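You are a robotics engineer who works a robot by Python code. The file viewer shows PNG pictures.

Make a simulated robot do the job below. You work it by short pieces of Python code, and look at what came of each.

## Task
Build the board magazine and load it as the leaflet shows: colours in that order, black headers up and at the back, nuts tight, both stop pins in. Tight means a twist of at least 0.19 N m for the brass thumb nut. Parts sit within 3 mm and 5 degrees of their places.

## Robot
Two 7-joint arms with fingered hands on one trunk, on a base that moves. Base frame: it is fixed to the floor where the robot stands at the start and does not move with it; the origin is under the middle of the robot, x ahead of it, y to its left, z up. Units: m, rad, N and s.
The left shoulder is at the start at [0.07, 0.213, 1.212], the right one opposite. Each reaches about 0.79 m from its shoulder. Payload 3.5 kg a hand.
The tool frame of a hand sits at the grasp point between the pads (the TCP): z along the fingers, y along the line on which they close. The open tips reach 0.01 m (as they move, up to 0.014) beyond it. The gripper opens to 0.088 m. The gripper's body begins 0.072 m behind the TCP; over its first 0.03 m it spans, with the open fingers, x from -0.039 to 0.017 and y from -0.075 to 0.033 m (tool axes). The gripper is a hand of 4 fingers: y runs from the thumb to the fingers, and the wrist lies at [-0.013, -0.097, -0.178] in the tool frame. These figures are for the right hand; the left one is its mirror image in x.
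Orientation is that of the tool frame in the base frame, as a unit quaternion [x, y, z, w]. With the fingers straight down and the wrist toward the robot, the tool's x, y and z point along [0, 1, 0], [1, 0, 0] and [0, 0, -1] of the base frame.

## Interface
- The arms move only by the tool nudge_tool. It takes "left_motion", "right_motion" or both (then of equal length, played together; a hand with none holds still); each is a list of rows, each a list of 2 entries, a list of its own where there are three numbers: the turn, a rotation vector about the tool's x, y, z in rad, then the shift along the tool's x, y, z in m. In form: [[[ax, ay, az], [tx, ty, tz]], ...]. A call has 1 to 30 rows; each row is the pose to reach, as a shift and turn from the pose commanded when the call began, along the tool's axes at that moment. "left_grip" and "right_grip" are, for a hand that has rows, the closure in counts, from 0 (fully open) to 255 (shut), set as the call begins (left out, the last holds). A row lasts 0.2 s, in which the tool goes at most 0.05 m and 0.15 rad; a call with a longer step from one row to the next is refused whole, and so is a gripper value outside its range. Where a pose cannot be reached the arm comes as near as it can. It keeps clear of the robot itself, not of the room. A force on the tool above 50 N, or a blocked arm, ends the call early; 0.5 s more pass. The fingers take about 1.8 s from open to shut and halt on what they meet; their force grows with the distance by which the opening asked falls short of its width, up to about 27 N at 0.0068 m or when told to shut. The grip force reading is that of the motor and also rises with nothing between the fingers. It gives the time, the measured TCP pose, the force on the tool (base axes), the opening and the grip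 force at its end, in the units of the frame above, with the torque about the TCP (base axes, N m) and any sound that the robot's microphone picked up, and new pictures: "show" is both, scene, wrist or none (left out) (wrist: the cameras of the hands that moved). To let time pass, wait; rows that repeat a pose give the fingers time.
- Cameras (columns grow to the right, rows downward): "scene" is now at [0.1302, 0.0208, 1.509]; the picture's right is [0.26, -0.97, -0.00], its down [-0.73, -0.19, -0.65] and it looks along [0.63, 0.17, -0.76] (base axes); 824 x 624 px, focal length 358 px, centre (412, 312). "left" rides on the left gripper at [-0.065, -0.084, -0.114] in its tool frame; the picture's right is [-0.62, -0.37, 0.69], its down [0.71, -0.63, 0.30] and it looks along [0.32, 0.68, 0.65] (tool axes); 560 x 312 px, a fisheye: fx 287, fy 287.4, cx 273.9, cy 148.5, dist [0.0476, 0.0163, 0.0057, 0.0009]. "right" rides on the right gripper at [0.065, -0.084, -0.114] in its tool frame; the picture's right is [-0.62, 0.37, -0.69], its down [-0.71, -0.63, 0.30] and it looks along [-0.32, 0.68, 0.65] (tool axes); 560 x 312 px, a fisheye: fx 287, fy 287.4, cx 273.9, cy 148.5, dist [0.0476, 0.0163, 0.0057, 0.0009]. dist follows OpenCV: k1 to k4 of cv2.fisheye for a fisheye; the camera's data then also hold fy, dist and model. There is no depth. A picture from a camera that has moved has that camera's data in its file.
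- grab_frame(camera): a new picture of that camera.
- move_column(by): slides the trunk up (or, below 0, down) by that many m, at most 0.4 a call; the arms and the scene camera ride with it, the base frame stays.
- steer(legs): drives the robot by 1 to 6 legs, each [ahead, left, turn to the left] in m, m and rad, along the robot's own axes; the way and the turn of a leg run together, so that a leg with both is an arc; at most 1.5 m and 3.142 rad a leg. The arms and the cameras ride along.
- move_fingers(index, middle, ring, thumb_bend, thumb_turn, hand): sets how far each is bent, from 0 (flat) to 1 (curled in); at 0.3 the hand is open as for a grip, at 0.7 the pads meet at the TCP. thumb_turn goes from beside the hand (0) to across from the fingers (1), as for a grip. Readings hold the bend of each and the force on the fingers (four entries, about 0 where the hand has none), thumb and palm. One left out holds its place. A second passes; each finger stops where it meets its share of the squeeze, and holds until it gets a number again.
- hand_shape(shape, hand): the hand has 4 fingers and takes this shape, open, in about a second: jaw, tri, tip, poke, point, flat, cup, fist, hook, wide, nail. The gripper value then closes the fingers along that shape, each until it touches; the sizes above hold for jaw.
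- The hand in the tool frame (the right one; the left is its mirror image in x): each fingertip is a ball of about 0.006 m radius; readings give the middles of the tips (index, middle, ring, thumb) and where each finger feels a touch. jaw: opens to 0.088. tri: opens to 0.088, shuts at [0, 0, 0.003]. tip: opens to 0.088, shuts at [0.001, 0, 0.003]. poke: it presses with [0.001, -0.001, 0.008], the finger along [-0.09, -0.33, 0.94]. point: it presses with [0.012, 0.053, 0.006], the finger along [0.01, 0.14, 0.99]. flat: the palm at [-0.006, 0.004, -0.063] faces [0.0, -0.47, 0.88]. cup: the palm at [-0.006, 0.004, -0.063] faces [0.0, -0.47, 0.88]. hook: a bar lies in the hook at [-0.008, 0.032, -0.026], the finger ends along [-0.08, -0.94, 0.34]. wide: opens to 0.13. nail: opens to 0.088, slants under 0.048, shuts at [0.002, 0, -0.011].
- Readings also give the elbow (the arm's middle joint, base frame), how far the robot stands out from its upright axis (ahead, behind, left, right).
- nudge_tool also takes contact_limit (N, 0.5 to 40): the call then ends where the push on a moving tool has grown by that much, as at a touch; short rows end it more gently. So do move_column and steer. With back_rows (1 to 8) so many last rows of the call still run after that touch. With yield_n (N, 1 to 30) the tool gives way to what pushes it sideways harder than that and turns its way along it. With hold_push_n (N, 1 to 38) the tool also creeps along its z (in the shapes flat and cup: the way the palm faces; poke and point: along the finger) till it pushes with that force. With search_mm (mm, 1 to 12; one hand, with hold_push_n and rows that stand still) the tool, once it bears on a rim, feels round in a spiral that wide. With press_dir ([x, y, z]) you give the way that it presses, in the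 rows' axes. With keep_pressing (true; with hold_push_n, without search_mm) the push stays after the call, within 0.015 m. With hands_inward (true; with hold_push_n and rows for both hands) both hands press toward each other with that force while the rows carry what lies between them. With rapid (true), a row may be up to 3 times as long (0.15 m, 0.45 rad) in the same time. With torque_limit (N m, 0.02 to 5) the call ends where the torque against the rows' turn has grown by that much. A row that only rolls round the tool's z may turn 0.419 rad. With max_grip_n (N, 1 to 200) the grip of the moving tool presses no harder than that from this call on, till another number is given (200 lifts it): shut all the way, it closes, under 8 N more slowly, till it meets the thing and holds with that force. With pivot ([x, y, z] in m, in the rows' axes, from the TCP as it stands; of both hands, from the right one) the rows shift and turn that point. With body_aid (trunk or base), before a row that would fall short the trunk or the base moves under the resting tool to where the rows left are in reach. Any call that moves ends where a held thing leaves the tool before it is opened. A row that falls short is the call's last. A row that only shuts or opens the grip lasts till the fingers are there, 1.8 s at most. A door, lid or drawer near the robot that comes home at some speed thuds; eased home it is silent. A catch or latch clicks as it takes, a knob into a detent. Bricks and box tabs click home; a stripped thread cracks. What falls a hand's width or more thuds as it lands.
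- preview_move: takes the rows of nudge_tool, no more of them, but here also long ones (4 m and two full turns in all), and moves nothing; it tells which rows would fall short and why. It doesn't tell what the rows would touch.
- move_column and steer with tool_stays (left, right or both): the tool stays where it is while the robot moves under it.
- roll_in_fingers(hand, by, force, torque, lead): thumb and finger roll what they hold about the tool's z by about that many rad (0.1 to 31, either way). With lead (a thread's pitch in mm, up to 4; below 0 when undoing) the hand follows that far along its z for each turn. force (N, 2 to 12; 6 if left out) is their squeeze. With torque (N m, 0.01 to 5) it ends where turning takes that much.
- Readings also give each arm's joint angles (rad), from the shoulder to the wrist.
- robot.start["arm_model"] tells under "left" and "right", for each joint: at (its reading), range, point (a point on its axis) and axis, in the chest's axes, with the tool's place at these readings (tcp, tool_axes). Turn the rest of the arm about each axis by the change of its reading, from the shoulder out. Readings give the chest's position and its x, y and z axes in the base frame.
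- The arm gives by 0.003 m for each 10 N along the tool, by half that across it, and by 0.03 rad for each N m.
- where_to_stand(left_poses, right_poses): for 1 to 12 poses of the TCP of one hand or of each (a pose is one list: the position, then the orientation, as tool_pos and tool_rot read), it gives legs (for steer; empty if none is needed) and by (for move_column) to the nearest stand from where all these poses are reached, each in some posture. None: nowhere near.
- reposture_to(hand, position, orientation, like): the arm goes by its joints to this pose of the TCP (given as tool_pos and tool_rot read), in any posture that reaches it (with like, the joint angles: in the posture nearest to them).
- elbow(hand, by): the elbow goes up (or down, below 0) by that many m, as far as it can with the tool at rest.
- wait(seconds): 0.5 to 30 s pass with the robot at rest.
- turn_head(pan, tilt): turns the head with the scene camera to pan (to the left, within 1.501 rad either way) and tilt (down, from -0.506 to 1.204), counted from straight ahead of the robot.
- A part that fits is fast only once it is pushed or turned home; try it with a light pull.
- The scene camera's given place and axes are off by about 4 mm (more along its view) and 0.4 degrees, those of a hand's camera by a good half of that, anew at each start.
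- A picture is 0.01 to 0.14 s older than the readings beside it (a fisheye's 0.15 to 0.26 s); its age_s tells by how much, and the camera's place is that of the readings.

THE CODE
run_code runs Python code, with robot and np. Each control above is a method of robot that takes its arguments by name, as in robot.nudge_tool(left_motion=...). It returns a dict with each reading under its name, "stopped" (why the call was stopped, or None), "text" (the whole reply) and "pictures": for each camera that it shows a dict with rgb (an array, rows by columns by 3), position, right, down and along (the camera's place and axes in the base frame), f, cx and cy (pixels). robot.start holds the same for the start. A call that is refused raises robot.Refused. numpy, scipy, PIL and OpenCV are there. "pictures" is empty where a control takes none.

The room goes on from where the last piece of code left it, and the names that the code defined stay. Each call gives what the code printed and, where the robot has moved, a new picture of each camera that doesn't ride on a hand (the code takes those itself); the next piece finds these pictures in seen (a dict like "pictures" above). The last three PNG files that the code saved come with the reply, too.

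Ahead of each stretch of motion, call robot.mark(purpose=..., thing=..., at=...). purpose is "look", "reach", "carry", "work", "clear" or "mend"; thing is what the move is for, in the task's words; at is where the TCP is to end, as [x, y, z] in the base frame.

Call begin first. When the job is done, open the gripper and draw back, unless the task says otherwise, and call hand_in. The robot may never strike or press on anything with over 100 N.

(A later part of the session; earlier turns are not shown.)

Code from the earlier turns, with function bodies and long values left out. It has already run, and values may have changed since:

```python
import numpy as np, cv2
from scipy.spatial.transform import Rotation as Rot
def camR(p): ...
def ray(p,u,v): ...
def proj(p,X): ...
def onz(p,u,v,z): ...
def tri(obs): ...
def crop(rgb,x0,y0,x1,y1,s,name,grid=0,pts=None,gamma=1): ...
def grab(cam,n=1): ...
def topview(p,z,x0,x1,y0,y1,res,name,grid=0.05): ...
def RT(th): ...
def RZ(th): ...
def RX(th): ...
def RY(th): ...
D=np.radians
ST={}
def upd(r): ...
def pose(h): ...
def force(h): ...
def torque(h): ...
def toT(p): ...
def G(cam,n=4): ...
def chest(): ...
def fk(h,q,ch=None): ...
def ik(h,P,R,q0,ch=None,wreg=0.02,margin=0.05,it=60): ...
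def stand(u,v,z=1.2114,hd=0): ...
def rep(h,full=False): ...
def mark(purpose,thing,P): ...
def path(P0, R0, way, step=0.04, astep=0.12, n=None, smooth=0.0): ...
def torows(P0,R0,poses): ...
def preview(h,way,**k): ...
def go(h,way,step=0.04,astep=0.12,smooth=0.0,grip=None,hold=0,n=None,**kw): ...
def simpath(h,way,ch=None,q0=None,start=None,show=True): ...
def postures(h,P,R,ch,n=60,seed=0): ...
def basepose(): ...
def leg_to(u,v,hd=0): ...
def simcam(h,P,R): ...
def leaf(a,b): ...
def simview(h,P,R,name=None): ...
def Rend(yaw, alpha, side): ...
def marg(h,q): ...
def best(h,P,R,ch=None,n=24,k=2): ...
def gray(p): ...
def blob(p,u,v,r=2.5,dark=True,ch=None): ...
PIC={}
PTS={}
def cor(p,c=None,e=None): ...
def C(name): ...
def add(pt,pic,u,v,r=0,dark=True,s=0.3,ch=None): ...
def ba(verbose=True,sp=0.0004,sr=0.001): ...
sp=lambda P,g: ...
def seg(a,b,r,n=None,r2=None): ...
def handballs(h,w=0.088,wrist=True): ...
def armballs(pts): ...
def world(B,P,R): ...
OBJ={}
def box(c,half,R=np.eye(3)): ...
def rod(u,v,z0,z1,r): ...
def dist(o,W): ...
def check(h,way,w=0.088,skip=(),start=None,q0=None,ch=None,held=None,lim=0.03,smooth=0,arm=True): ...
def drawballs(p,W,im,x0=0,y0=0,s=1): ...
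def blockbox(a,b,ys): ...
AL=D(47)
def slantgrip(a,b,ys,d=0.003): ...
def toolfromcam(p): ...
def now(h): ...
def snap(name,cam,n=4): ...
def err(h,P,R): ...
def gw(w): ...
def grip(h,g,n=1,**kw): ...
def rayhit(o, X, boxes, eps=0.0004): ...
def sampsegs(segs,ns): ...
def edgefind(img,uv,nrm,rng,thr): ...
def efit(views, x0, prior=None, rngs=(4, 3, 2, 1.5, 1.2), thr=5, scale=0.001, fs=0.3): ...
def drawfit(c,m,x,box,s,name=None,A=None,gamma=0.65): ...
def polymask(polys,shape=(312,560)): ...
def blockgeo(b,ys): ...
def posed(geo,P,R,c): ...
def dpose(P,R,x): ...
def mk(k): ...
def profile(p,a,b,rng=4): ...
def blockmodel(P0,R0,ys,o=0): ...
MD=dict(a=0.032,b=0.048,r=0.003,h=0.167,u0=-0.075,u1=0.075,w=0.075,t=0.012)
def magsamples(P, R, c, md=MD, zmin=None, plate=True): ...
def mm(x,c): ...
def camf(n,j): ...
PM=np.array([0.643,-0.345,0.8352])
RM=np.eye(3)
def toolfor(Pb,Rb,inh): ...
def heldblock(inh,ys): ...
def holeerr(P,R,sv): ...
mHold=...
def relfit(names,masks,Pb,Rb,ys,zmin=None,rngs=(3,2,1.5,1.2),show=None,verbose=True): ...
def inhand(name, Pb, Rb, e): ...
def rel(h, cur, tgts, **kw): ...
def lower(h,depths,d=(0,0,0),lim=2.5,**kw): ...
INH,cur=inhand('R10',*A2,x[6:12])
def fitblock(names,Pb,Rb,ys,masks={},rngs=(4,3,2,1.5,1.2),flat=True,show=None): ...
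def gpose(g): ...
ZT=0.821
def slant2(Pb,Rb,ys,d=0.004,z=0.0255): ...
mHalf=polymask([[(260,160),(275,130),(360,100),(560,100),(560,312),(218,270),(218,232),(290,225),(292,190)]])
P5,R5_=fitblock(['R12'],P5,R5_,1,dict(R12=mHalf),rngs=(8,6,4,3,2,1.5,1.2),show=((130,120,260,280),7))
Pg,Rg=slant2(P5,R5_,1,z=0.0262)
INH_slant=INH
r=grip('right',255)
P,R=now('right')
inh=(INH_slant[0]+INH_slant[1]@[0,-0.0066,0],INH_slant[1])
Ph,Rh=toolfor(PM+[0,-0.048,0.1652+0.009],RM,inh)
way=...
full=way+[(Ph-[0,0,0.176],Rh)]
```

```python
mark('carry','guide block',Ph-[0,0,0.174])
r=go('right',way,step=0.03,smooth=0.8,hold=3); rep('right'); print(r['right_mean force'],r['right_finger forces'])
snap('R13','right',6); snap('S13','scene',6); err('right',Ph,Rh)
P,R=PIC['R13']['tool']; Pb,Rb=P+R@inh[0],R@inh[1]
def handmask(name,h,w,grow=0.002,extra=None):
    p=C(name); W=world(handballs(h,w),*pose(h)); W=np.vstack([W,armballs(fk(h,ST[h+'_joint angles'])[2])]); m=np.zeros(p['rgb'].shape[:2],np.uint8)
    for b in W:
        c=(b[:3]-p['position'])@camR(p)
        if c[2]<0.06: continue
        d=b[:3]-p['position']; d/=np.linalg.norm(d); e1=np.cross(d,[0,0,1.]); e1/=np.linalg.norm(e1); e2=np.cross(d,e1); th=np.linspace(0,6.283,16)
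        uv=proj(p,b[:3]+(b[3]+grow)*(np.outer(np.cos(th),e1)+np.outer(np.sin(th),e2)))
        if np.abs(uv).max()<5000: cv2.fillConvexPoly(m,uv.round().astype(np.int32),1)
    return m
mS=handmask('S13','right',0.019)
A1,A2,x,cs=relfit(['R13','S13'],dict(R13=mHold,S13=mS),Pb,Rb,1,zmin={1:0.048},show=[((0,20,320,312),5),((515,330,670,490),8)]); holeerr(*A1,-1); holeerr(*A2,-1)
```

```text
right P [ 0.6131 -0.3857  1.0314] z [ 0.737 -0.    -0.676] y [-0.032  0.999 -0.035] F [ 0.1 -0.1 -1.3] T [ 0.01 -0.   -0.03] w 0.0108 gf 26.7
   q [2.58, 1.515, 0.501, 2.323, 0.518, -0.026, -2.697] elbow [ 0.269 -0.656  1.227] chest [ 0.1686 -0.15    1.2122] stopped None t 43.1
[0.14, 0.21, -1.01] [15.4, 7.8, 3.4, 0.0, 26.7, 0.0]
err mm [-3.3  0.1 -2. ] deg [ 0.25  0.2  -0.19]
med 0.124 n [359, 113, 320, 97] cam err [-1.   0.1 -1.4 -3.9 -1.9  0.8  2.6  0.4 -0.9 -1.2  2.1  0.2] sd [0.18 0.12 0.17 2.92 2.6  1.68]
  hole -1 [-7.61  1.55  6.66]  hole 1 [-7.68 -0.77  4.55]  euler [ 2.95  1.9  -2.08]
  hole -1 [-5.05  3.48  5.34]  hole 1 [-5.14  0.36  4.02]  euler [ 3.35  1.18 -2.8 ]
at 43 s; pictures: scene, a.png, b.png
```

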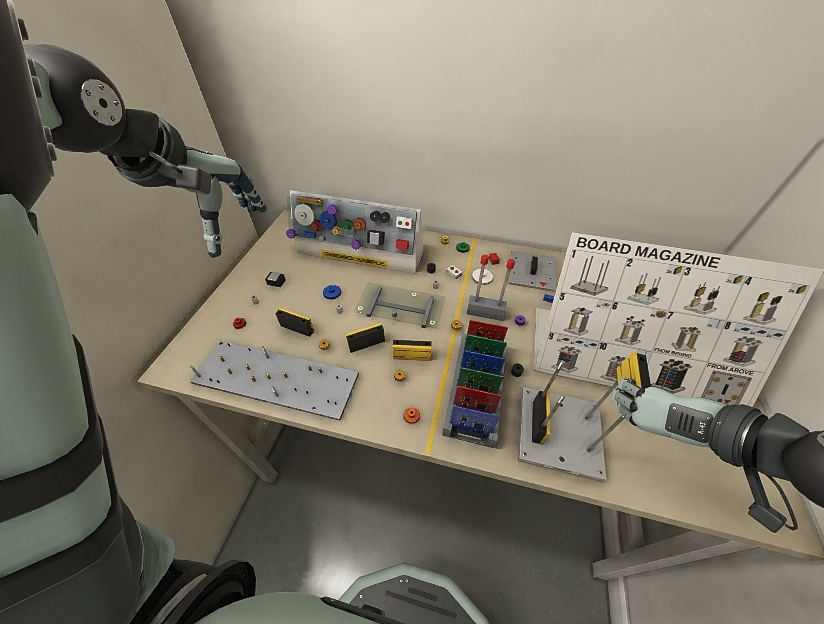

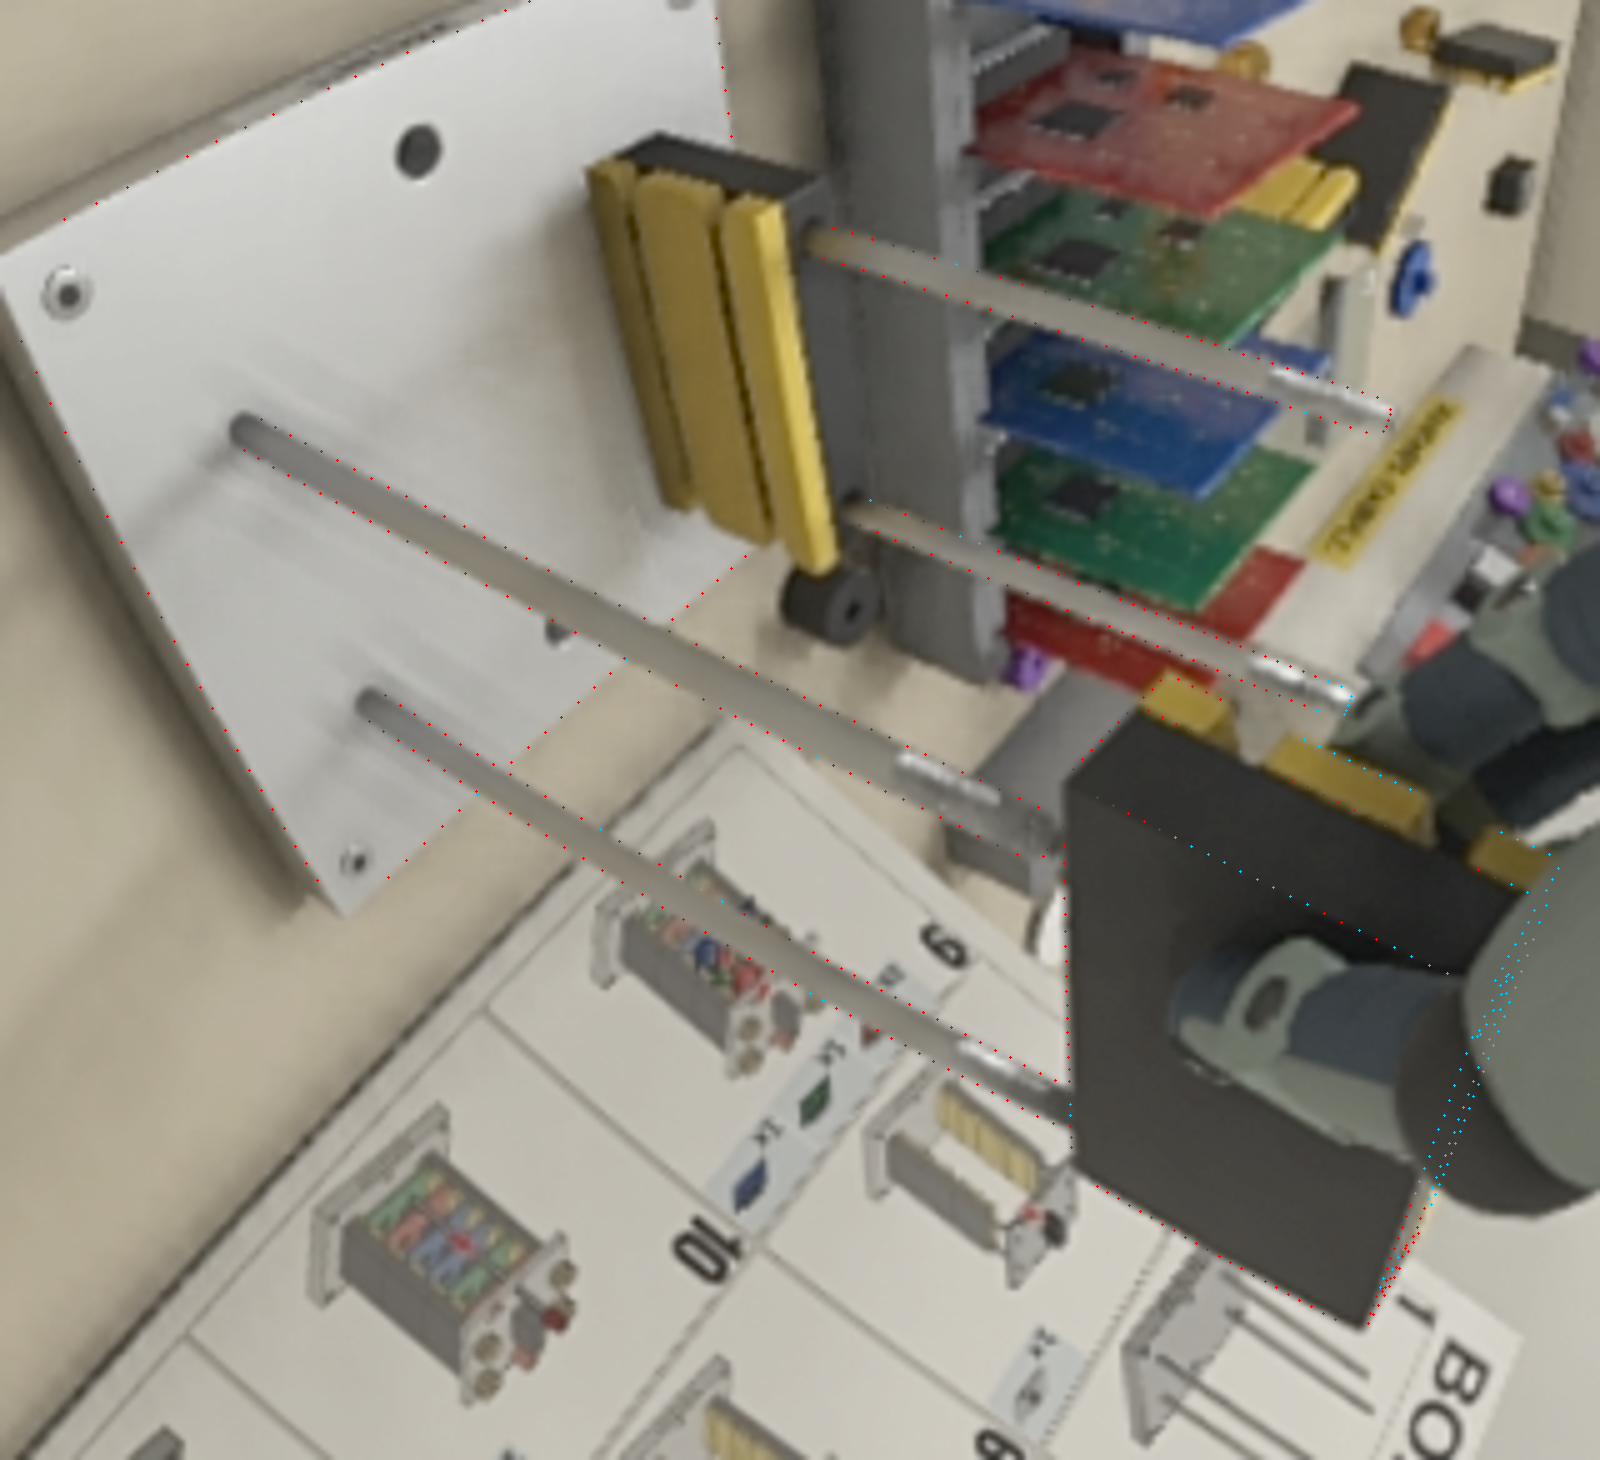

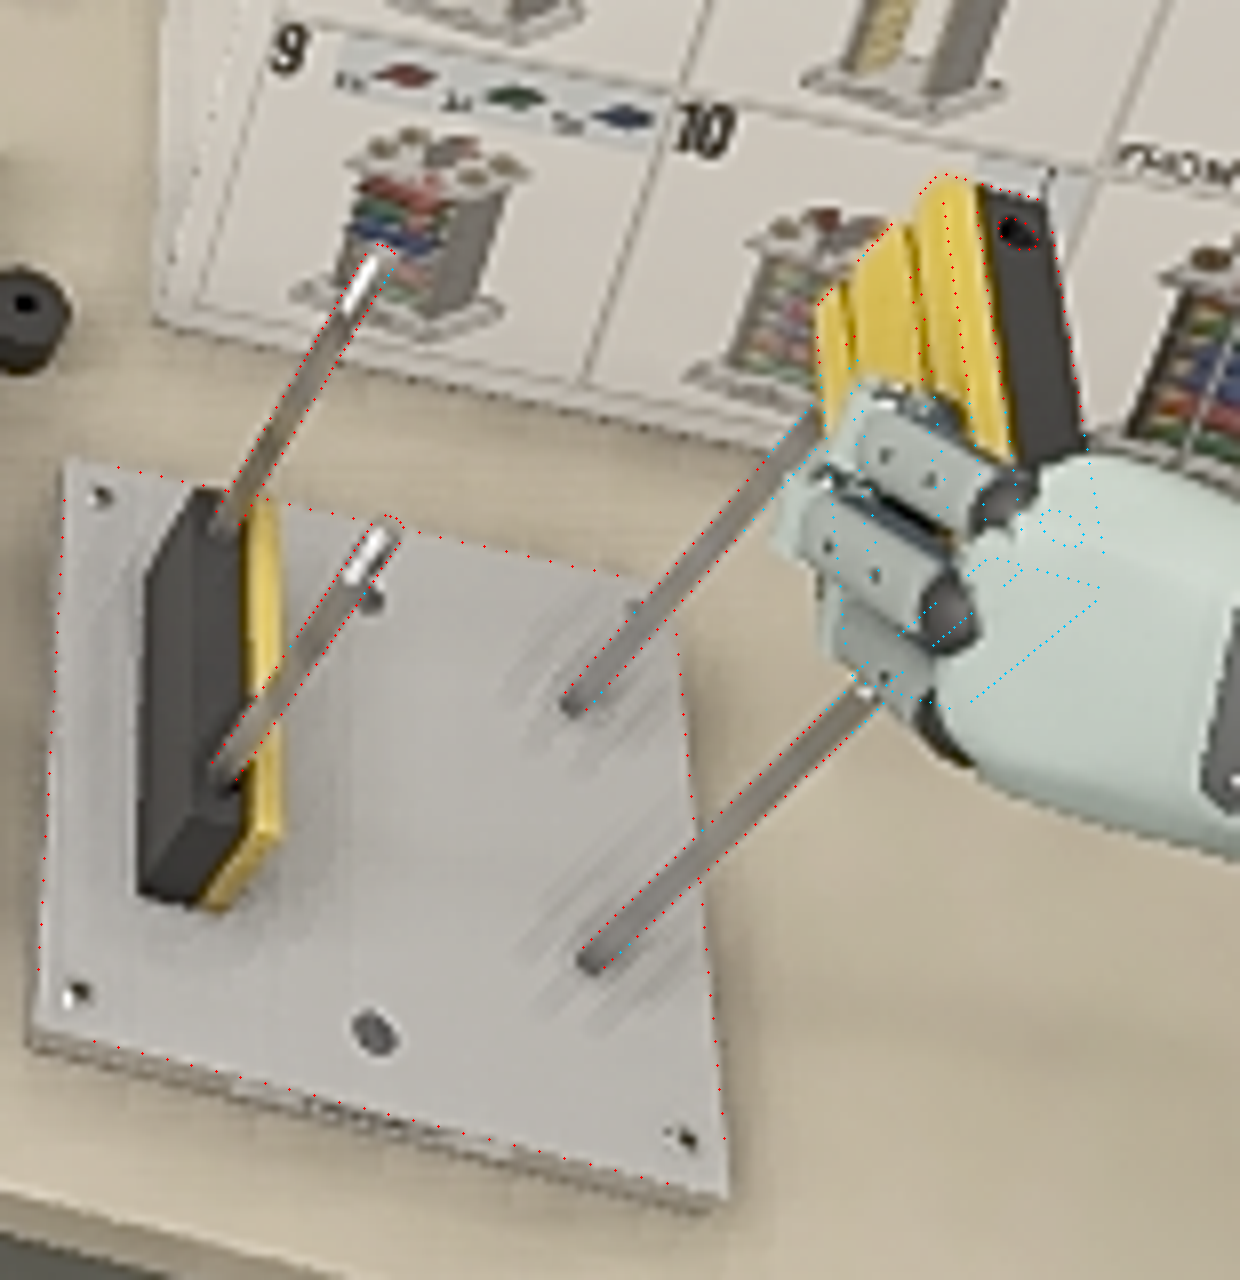

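```python
cnt=[13]
def measure(h,Pb,Rb,ys,sv,hm,zmin,show=None,w=0.019,extra=()):
    cnt[0]+=1; a,b=h[0].upper()+str(cnt[0]),'S%d'%cnt[0]
    snap(a,h,6); snap(b,'scene',6)
    A1,A2,x,cs=relfit([a,b],{a:hm,b:handmask(b,h,w)},Pb,Rb,ys,zmin=zmin,show=show); holeerr(*A1,sv); holeerr(*A2,sv)
    inh,cur=inhand(a,*A2,x[6:12]); return inh,cur,A2
INH,cur=inhand('R13',*A2,x[6:12]); print(INH[0])
Pt,Rt=PM+[-0.001,-0.048,MD['h']+0.0025],RM@RY(D(-0.4))
tg=toolfor(Pt,Rt,INH); print(tg[0]-cur[0])
r=rel('right',cur,[tg],n=2,hold=3); rep('right')
INH,cur,A=measure('right',Pt,Rt,1,-1,mHold,{1:0.048},show=[((170,120,320,300),8)])
```

```text
[-0.0006 -0.0054  0.0376]
[ 0.0032 -0.0019 -0.0033]
right P [ 0.6161 -0.3897  1.0275] z [ 0.756  0.    -0.654] y [-0.08   0.993 -0.092] F [ 0.1  0.7 -0.5] T [-0.02 -0.02  0.02] w 0.0109 gf 26.9
   q [2.569, 1.485, 0.492, 2.307, 0.508, -0.037, -2.772] elbow [ 0.275 -0.655  1.229] chest [ 0.1686 -0.15    1.2122] stopped None t 44.2
med 0.121 n [351, 113, 318, 106] cam err [-1.3  0.6 -1.6 -1.1 -0.9  0.   2.7  0.5 -1.  -1.4  2.2  0.4] sd [0.17 0.11 0.18 2.71 2.37 1.62]
  hole -1 [-0.62  0.15  1.94]  hole 1 [-0.62  0.2   2.55]  euler [ 0.18 -0.55  0.05]
  hole -1 [-0.74  0.08  1.95]  hole 1 [-0.74  0.22  2.48]  euler [ 0.21 -0.47  0.12]
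at 44 s; pictures: scene, a.png
```

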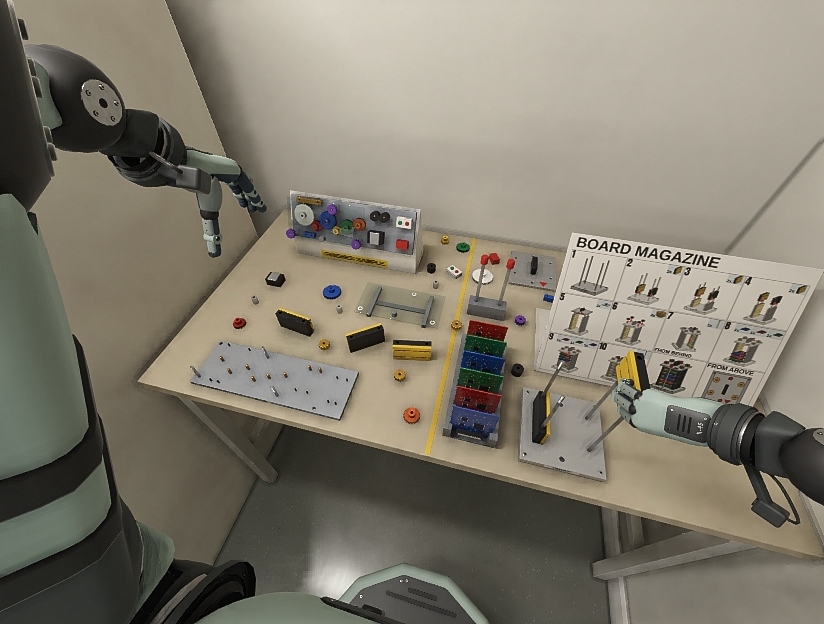

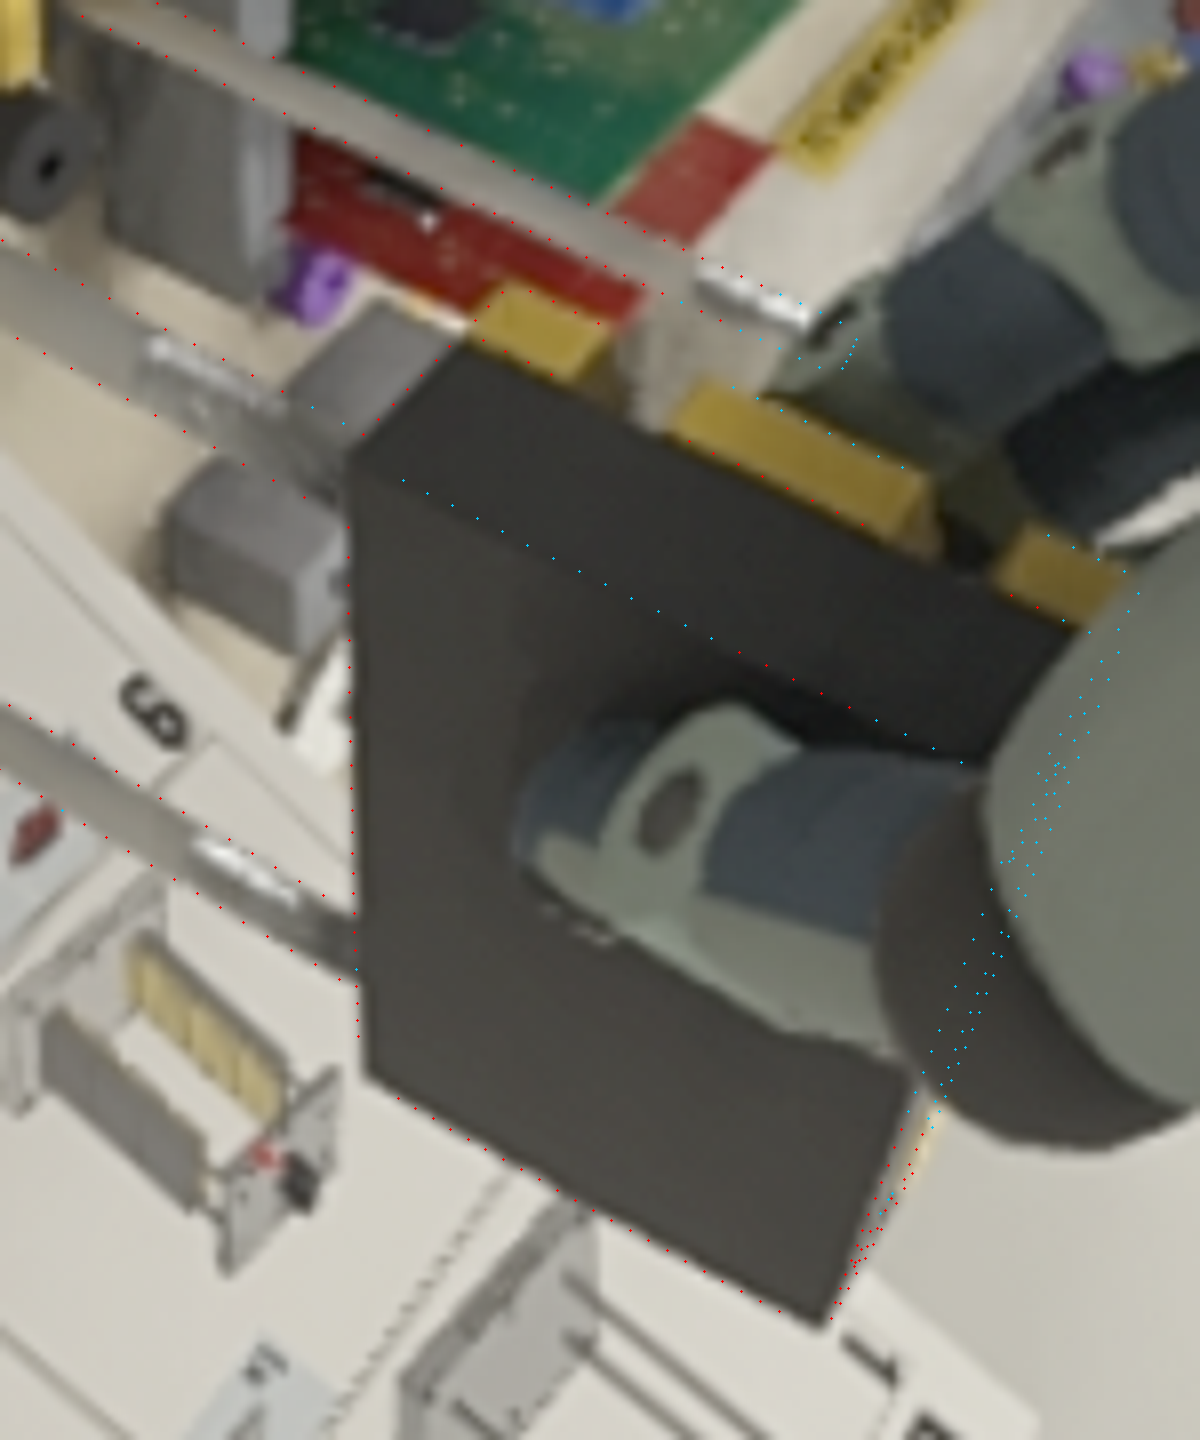

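```python
mv=lower('right',[0.2,0.8,1.6,2.4,3.2,4,4.8,6,8,11,14],(0.0006,-0.0001,0))
INH,cur,A=measure('right',PM+[0,-0.048,MD['h']+0.0022+mv[2]],Rt,1,-1,mHold,{1:0.048},show=[((170,120,320,300),6)])
```

```text
right P [ 0.6141 -0.3882  1.0266] z [ 0.756 -0.001 -0.654] y [-0.079  0.992 -0.094] F [ 0.2  0.6 -0.5] T [ 0.02  0.02 -0.02] w 0.0112 gf 27.0
   q [2.567, 1.489, 0.49, 2.306, 0.506, -0.037, -2.777] elbow [ 0.277 -0.655  1.229] chest [ 0.1685 -0.1495  1.2122] stopped stopped in row 6 (right hand): the force on the tool changed by as much as was asked; the commanded pose now lies on the row's line, as far along as the tool got t 46.0
moved [-0.4446 -0.5851  0.21  ]
med 0.122 n [347, 115, 320, 106] cam err [-1.1  1.5 -2.9 -2.  -1.3 -0.7  2.3  0.4 -1.6 -1.6  1.4  0.4] sd [0.2  0.15 0.2  3.47 2.47 1.59]
  hole -1 [-2.18 -2.57  2.55]  hole 1 [-2.25  0.22  1.33]  euler [-2.86  1.09  2.5 ]
  hole -1 [-1.19 -1.8   2.15]  hole 1 [-1.24  0.75  1.28]  euler [-2.72  0.78  2.29]
at 46 s; pictures: scene, a.png
```

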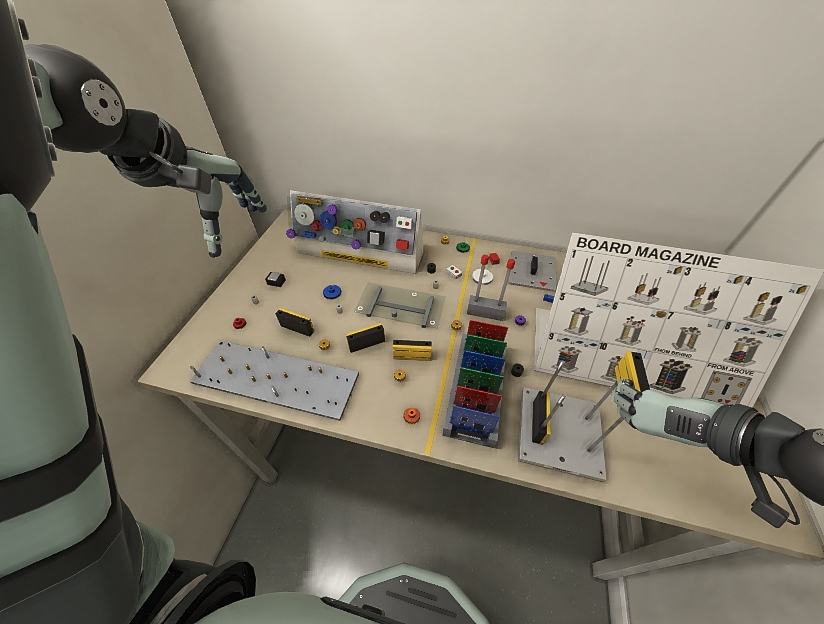

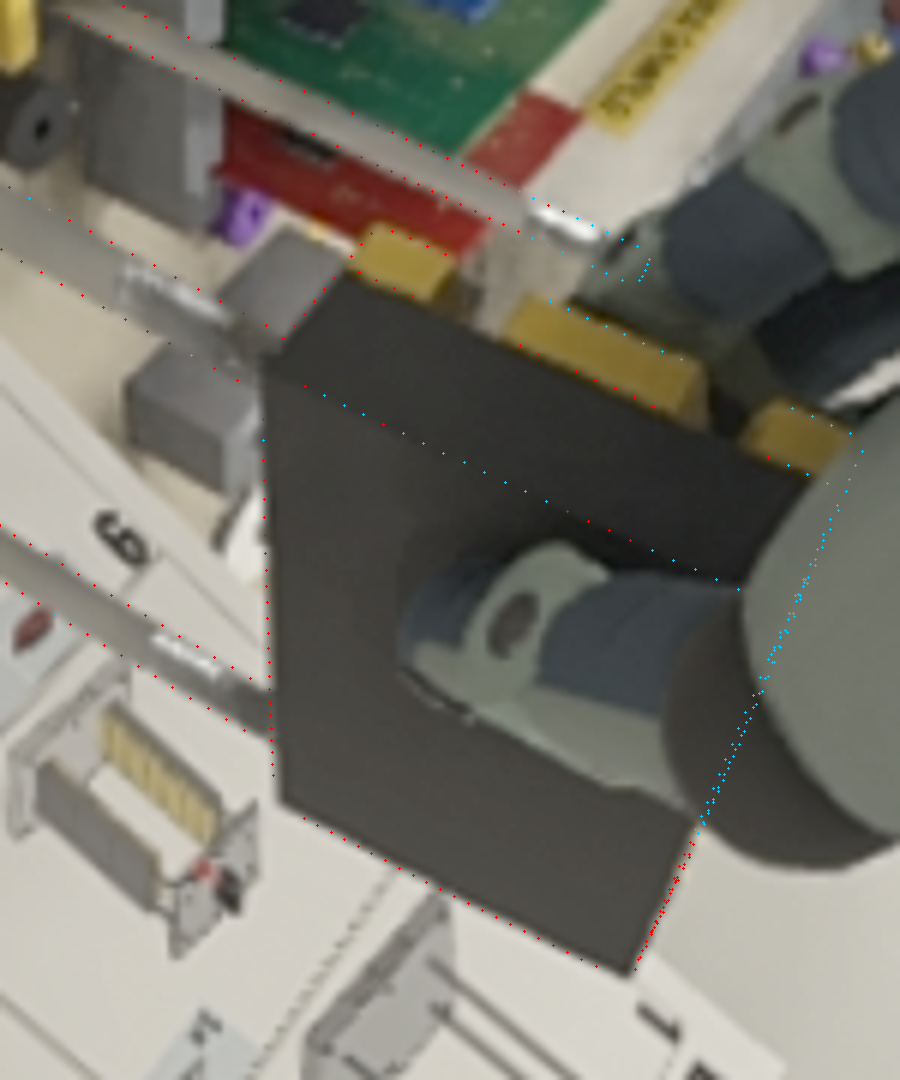

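```python
Pt,Rt=PM+[0,-0.048,MD['h']+0.0012],RM@RY(D(-0.3))
tg=toolfor(Pt,Rt,INH); print(tg[0]-cur[0])
r=rel('right',cur,[tg],n=2,hold=3); rep('right')
INH,cur,A=measure('right',Pt,Rt,1,-1,mHold,{1:0.048},show=[((170,120,320,300),6)])
```

```text
[ 0.0011  0.0006 -0.0008]
right P [ 0.6156 -0.388   1.0252] z [ 0.766  0.001 -0.643] y [-0.042  0.998 -0.049] F [ 0.3 -0.4 -1. ] T [ 0.01  0.01 -0.02] w 0.0111 gf 26.9
   q [2.555, 1.531, 0.48, 2.32, 0.471, -0.005, -2.779] elbow [ 0.265 -0.657  1.218] chest [ 0.1686 -0.15    1.2122] stopped None t 47.1
med 0.123 n [349, 113, 317, 106] cam err [-1.   1.2 -1.1 -3.1  2.2 -0.9  3.2  0.4 -0.7 -1.   2.7  0.2] sd [0.19 0.14 0.19 3.26 2.34 1.63]
  hole -1 [-0.77 -0.91  0.83]  hole 1 [-0.77 -0.56  0.89]  euler [-0.41 -0.05  0.32]
  hole -1 [ 0.17 -0.22  0.42]  hole 1 [ 0.17 -0.11  0.78]  euler [-0.33 -0.32  0.1 ]
at 47 s; pictures: scene, a.png
```

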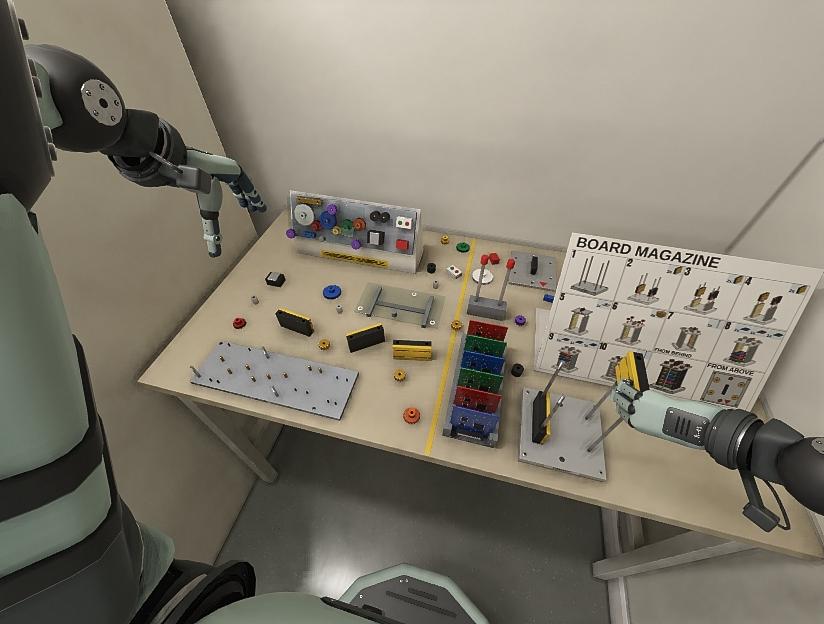

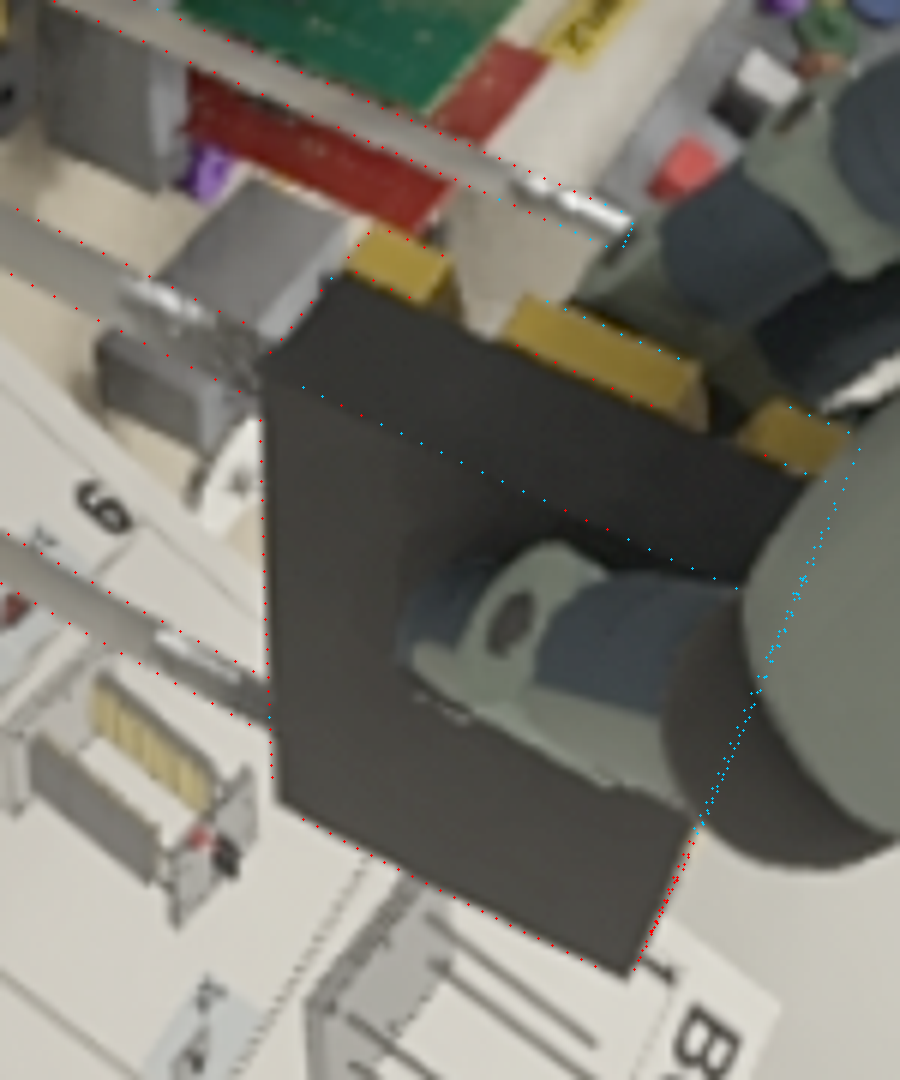

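```python
def helix(h,depth=3.0,rad=0.5,d=(0,0,0),per=6,dz=0.25,more=(1,2,4,7,10),lim=3.0,start=0.0):
    P,R=pose(h); d=np.array(d); ps=[]; n=int(depth/dz)
    for k in range(1,n+1):
        a=2*np.pi*k/per; rr=rad*0.001*min(1,max(0,(k-1)/3))
        ps.append((P+d+[rr*np.cos(a),rr*np.sin(a),-(start+k*dz)*0.001],R))
    for m in more: ps.append((P+d+[0,0,-(start+depth+m)*0.001],R))
    r=upd(robot.nudge_tool(**{h+'_motion':torows(P,R,ps)},contact_limit=lim)); rep(h); now(h); print('moved',(pose(h)[0]-P)*1000); return pose(h)[0]-P
mv=helix('right',d=(0.0,0.0002,0))
INH,cur,A=measure('right',PM+[0,-0.048,MD['h']+0.0006+mv[2]],Rt,1,-1,mHold,{1:0.048},show=[((170,120,320,300),6)])
```

```text
right P [ 0.6154 -0.3864  1.0109] z [ 0.769  0.002 -0.64 ] y [-0.041  0.998 -0.047] F [-0.7  0.6 -0.8] T [-0.01  0.03  0.01] w 0.0113 gf 27.3
   q [2.513, 1.52, 0.447, 2.309, 0.408, 0.01, -2.82] elbow [ 0.269 -0.657  1.218] chest [ 0.1686 -0.15    1.2122] stopped None t 51.0
moved [  0.2324   1.7344 -14.0474]
med 0.126 n [318, 116, 296, 107] cam err [-2.2 -1.  -1.1 -2.5 -0.8 -0.2  2.2  1.  -2.2 -2.7  1.3  0.8] sd [0.2  0.13 0.24 3.22 2.39 1.69]
  hole -1 [ -1.12  -0.37 -13.1 ]  hole 1 [ -1.13  -0.74 -12.73]  euler [ 0.55 -0.33 -0.33]
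  hole -1 [ -0.86  -0.13 -13.44]  hole 1 [ -0.86  -0.6  -12.82]  euler [ 0.86 -0.55 -0.42]
at 51 s; pictures: scene, a.png
```

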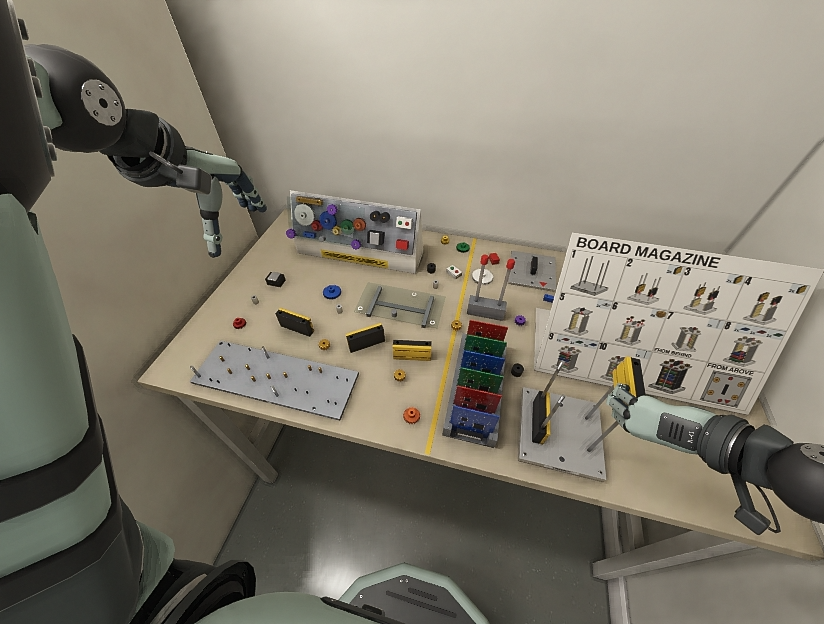

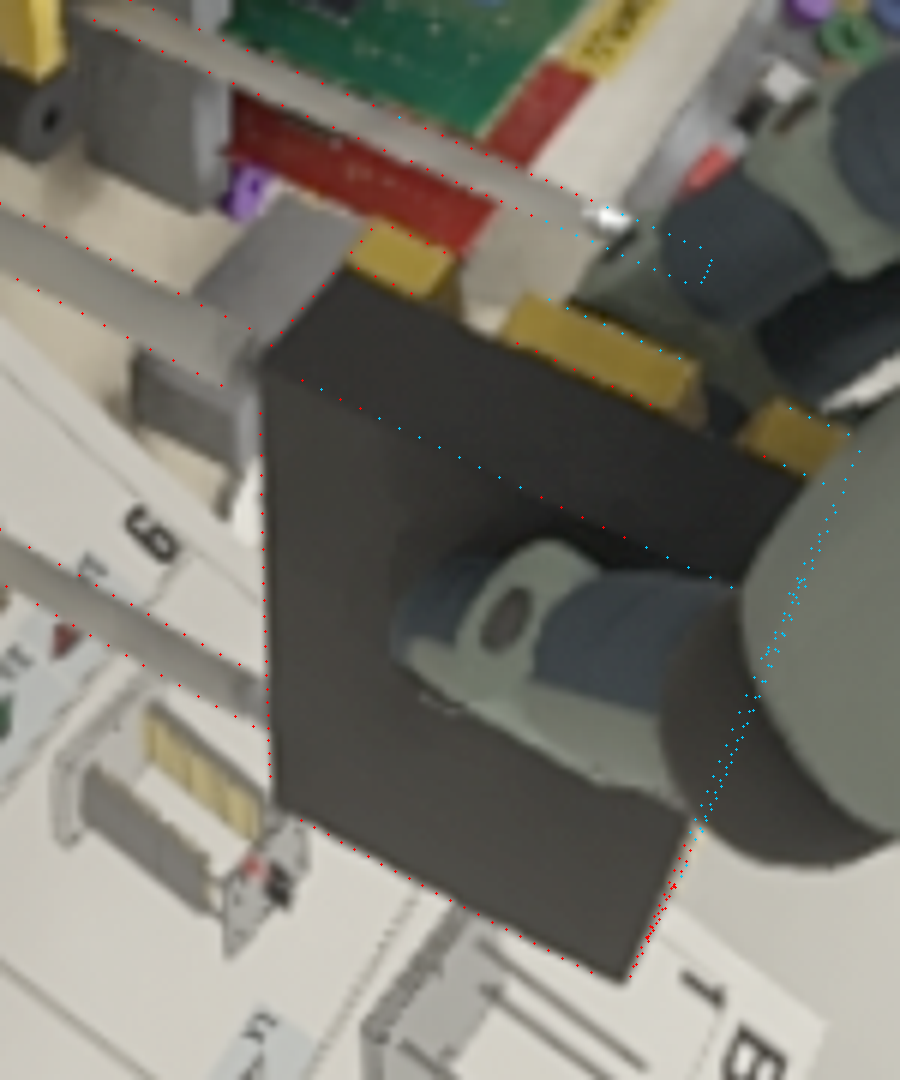

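```python
Rt=RM@RX(D(0.3))@RY(D(-0.2))
tgs=[toolfor(PM+[-0.0003,-0.048,z],Rt,INH) for z in (0.142,-0.004)]
P,R=pose('right'); print(preview('right',[(P+(t[0]-cur[0]),t[1]@cur[1].T@R) for t in tgs]).split('\n')[0])
r=rel('right',cur,tgs,step=0.006,contact_limit=7); rep('right'); print(r['right_finger forces'])
snap('R20','right',4)
crop(PIC['R20']['rgb'],100,60,400,312,3,'a.png',grid=20,gamma=0.7)
```

```text
every row is in reach
STOPPED stopped in row 26 (right hand): the force on the tool changed by as much as was asked; the commanded pose now lies on the row's line, as far along as the tool got
right P [ 0.6152 -0.3874  0.8606] z [ 0.769 -0.002 -0.64 ] y [-0.043  0.998 -0.054] F [1.7 0.3 1. ] T [-0.03  0.03 -0.01] w 0.0113 gf 27.1
   q [1.817, 1.096, 0.302, 2.032, -0.45, 0.07, -3.023] elbow [ 0.379 -0.621  1.22 ] chest [ 0.1682 -0.1494  1.2104] stopped stopped in row 26 (right hand): the force on the tool changed by as much as was asked; the commanded pose now lies on the row's line, as far along as the tool got t 58.1
[15.4, 6.9, 3.8, 0.1, 25.9, 0.0]
at 58 s; pictures: scene, a.png
```

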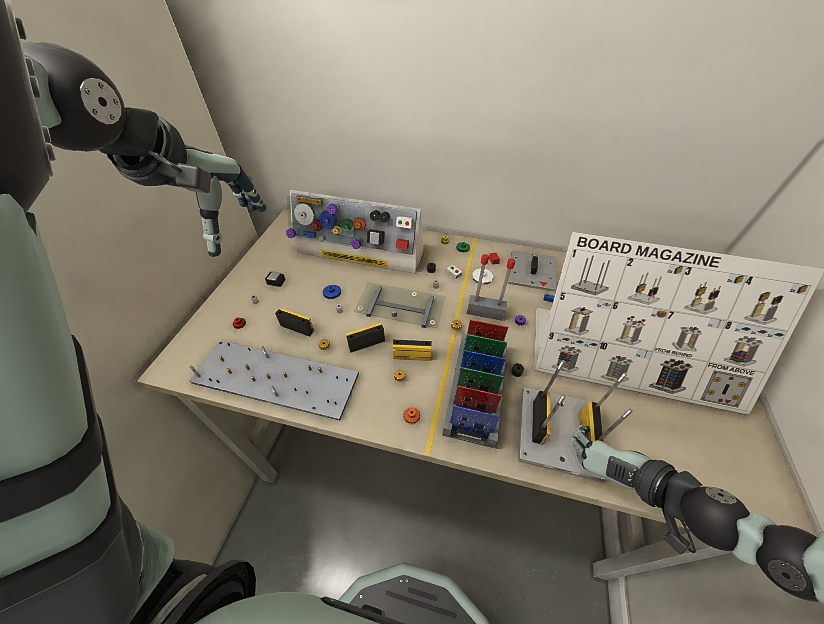

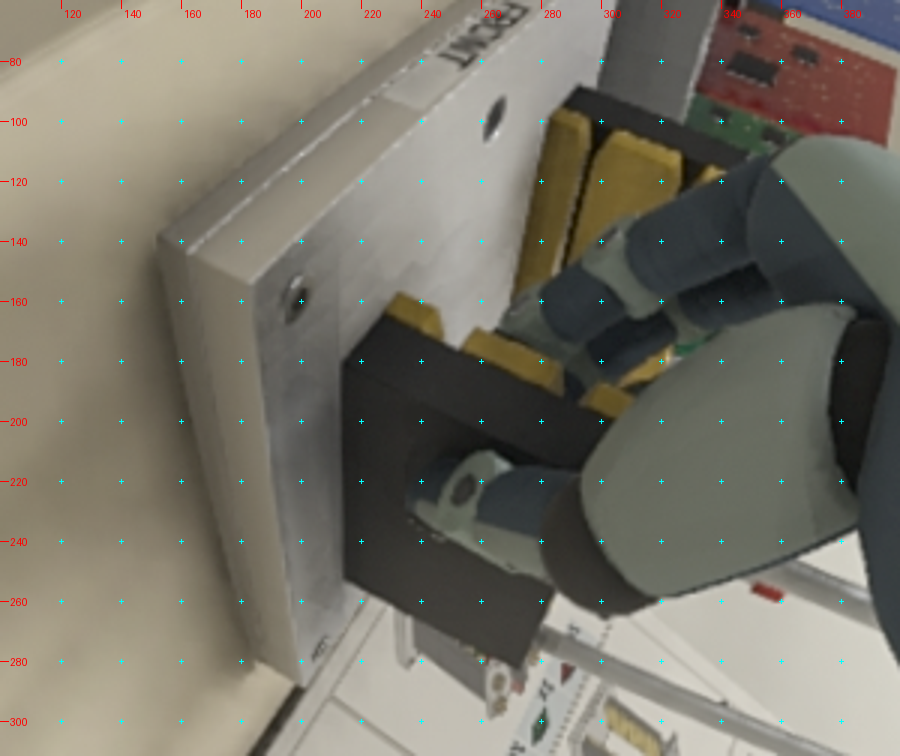

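```python
OBJ['colR']=box(PM+[0,-0.0448,0.024],[0.042,0.01,0.024])
def viewtest(h,P,R,pts,mask):
    c=simcam(h,np.array(P),R); uv=proj(c,pts); i=uv.round().astype(int)
    ins=(i[:,0]>2)&(i[:,0]<557)&(i[:,1]>2)&(i[:,1]<309); free=ins.copy(); free[ins]=mask[i[ins,1],i[ins,0]]==0
    return free.mean().round(2),uv.min(0).round(),uv.max(0).round(),np.linalg.norm(pts.mean(0)-c['position']).round(3)
pts=np.array([PM+[su*0.042,sv*0.048,z] for su in(-1,1) for sv in(-1,1) for z in(0.1,0.165,0.215)])
for P_ in([0.57,-0.52,1.0],[0.57,-0.52,1.05],[0.56,-0.48,1.05],[0.6,-0.55,1.05]):
    for yaw,al in((0,45),(-15,45),(-15,60),(0,60),(10,60)):
        print(P_,yaw,al,viewtest('right',P_,Rend(D(yaw),D(al),1),pts,mHalf))
for g,ys in(('1',-1),('2',1),('3',1)):
    fitblock(['L1','S1','S0','L0'],*gpose(g),ys)
```

```text
[0.57, -0.52, 1.0] 0 45 (np.float64(0.5), array([251.,  59.]), array([377., 190.]), np.float64(0.329))
[0.57, -0.52, 1.0] -15 45 (np.float64(0.83), array([253.,  13.]), array([391., 151.]), np.float64(0.314))
[0.57, -0.52, 1.0] -15 60 (np.float64(0.67), array([246.,   1.]), array([393., 152.]), np.float64(0.314))
[0.57, -0.52, 1.0] 0 60 (np.float64(0.67), array([229.,  45.]), array([367., 186.]), np.float64(0.33))
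[0.57, -0.52, 1.0] 10 60 (np.float64(0.5), array([217.,  73.]), array([351., 209.]), np.float64(0.337))
[0.57, -0.52, 1.05] 0 45 (np.float64(0.67), array([207.,  51.]), array([336., 176.]), np.float64(0.339))
[0.57, -0.52, 1.05] -15 45 (np.float64(0.92), array([207.,   6.]), array([345., 137.]), np.float64(0.324))
[0.57, -0.52, 1.05] -15 60 (np.float64(0.83), array([208., -17.]), array([352., 130.]), np.float64(0.319))
[0.57, -0.52, 1.05] 0 60 (np.float64(0.92), array([193.,  28.]), array([330., 165.]), np.float64(0.334))
[0.57, -0.52, 1.05] 10 60 (np.float64(0.83), array([181.,  56.]), array([316., 189.]), np.float64(0.342))
[0.56, -0.48, 1.05] 0 45 (np.float64(0.67), array([186.,  71.]), array([327., 208.]), np.float64(0.316))
[0.56, -0.48, 1.05] -15 45 (np.float64(0.83), array([188.,  32.]), array([336., 172.]), np.float64(0.305))
[0.56, -0.48, 1.05] -15 60 (np.float64(0.83), array([183.,   7.]), array([338., 163.]), np.float64(0.3))
[0.56, -0.48, 1.05] 0 60 (np.float64(0.83), array([172.,  47.]), array([318., 196.]), np.float64(0.311))
[0.56, -0.48, 1.05] 10 60 (np.float64(0.83), array([160.,  72.]), array([305., 218.]), np.float64(0.316))
[0.6, -0.55, 1.05] 0 45 (np.float64(0.92), array([220.,  22.]), array([345., 139.]), np.float64(0.347))
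[0.6, -0.55, 1.05] -15 45 (np.float64(0.75), array([216., -27.]), array([354., 100.]), np.float64(0.327))
[0.6, -0.55, 1.05] -15 60 (np.float64(0.67), array([223., -49.]), array([369.,  96.]), np.float64(0.322))
[0.6, -0.55, 1.05] 0 60 (np.float64(0.83), array([209.,   0.]), array([345., 132.]), np.float64(0.342))
[0.6, -0.55, 1.05] 10 60 (np.float64(0.83), array([199.,  31.]), array([330., 156.]), np.float64(0.352))
block [ 0.7445 -0.0223  0.8193] [ -0.12   0.07 -78.42] med 0.171 [220, 205, 251, 215]
block [0.7463 0.0863 0.8197] [  0.2   -0.27 -52.6 ] med 0.158 [165, 220, 212, 180]
block [0.7479 0.2661 0.8194] [  0.44  -0.44 -98.76] med 0.17 [158, 209, 205, 200]
at 58 s; pictures: none, as the robot has not moved
```

```python
GB={}
for g,ys in(('1',-1),('2',1),('3',1)):
    P,R=fitblock(['L1','S1','S0','L0'],*gpose(g),ys); P[2]=0.8205; GB[g]=(P,RZ(np.arctan2(R[1,0],R[0,0])),ys)
    OBJ['g'+g]=box(P+R@[0,0.0033*ys,0.024],[0.042,0.01,0.024],R)
OBJ['glass']=box([0.868,0.043,0.832],[0.042,0.105,0.012]); OBJ['gearplate']=box([0.605,0.23,0.835],[0.055,0.17,0.022]); OBJ['case']=box([0.99,0.2,0.88],[0.06,0.18,0.08])
for k in('n1','n2','n3'): OBJ[k]=rod(*PTS[k][:2],ZT,ZT+0.013,0.0125)
def topgrip(h,Pb,Rb,ys,depth=0.009,off=0.011):
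    # fingers on the block's +y side; returns tool pose and the block's pose in the tool frame
    R=Rb@np.array([[0,1,0],[1,0,0],[0,0,-1.]]).T@np.eye(3); y=Rb[:,1]; z=np.array([0,0,-1.]); R=np.array([np.cross(y,z),y,z]).T
    sg=1 if h=='left' else -1
    P=Pb+Rb@[0,0.0033*ys,0.048-depth]-sg*off*R[:,0]
    return P,R,(R.T@(Pb-P),R.T@Rb)
RMf=RM@RZ(np.pi)
for g,sv,lev in(('2',1,1),('1',-1,1),('3',1,2)):
    Pb,Rb,ys=GB[g]; Pg,Rg,inh=topgrip('left',Pb,Rb,ys); print('block',g,Pg)
    q=check('left',[(Pg+[0,0,0.05],Rg),(Pg,Rg)],w=0.05,lim=0.02)
    Ph,Rh=toolfor(PM+[0,sv*0.048,0.175],RMf,inh); Ps,_=toolfor(PM+[0,sv*0.048,0.048*lev],RMf,inh); print(Ph,Ps)
    check('left',[(Pg+[0,0,0.1],Rg),(np.array([0.66,-0.15,1.08]),Rh),(Ph+[0,0,0.02],Rh),(Ps,Rh)],w=0.02,start=(Pg,Rg),q0=q,skip=['g'+g],lim=0.02)
```

```text
block [ 0.7445 -0.0223  0.8193] [ -0.12   0.07 -78.42] med 0.171 [220, 205, 251, 215]
block [0.7463 0.0863 0.8197] [  0.2   -0.27 -52.6 ] med 0.158 [165, 220, 212, 180]
block [0.7479 0.2661 0.8194] [  0.44  -0.44 -98.76] med 0.17 [158, 209, 205, 200]
block 2 [0.7556 0.0796 0.8595]
ik err 0.0002 q [ 1.9  -0.34 -0.25  1.51  0.17 -0.01  0.93]
    g2 (0.0139, 1.0, [-0.001, -0.031, -0.011])
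[ 0.632  -0.3003  1.0492] [ 0.632  -0.3003  0.9222]
ik err 0.0002 q [ 1.99 -0.35  0.36  1.31 -0.41 -0.34 -0.92]
    rodFL (0.0016, 1.0, [-0.004, 0.003, -0.083])
    rodBL (0.0025, 1.0, [0.025, 0.003, -0.083])
block 1 [ 0.7434 -0.0337  0.8595]
ik err 0.0002 q [ 1.98 -0.35  0.01  1.57  0.21  0.17  0.55]
    g1 (0.0142, 1.0, [-0.001, -0.031, -0.011])
[ 0.632  -0.3897  1.0492] [ 0.632  -0.3897  0.9222]
ik err 0.0018 q [ 1.58 -0.35  1.23  0.83  0.65 -0.4  -1.71]
    rodFR (0.0007, 1.0, [-0.004, 0.003, -0.083])
    rodBR (0.0016, 1.0, [0.025, 0.003, -0.083])
block 3 [0.7495 0.2547 0.8595]
ik err 0.0002 q [ 1.79  0.28 -0.57  1.22 -0.73  0.12 -0.21]
    g3 (0.0137, 1.0, [-0.001, -0.031, -0.011])
[ 0.632  -0.3003  1.0492] [ 0.632  -0.3003  0.9702]
ik err 0.0002 q [ 2.13 -0.35  0.36  1.35 -0.47 -0.38 -0.84]
    rodFL (0.015, 0.96, [-0.0, -0.016, 0.002])
    rodBL (0.0183, 1.0, [0.023, 0.016, 0.003])
at 58 s; pictures: none, as the robot has not moved
```

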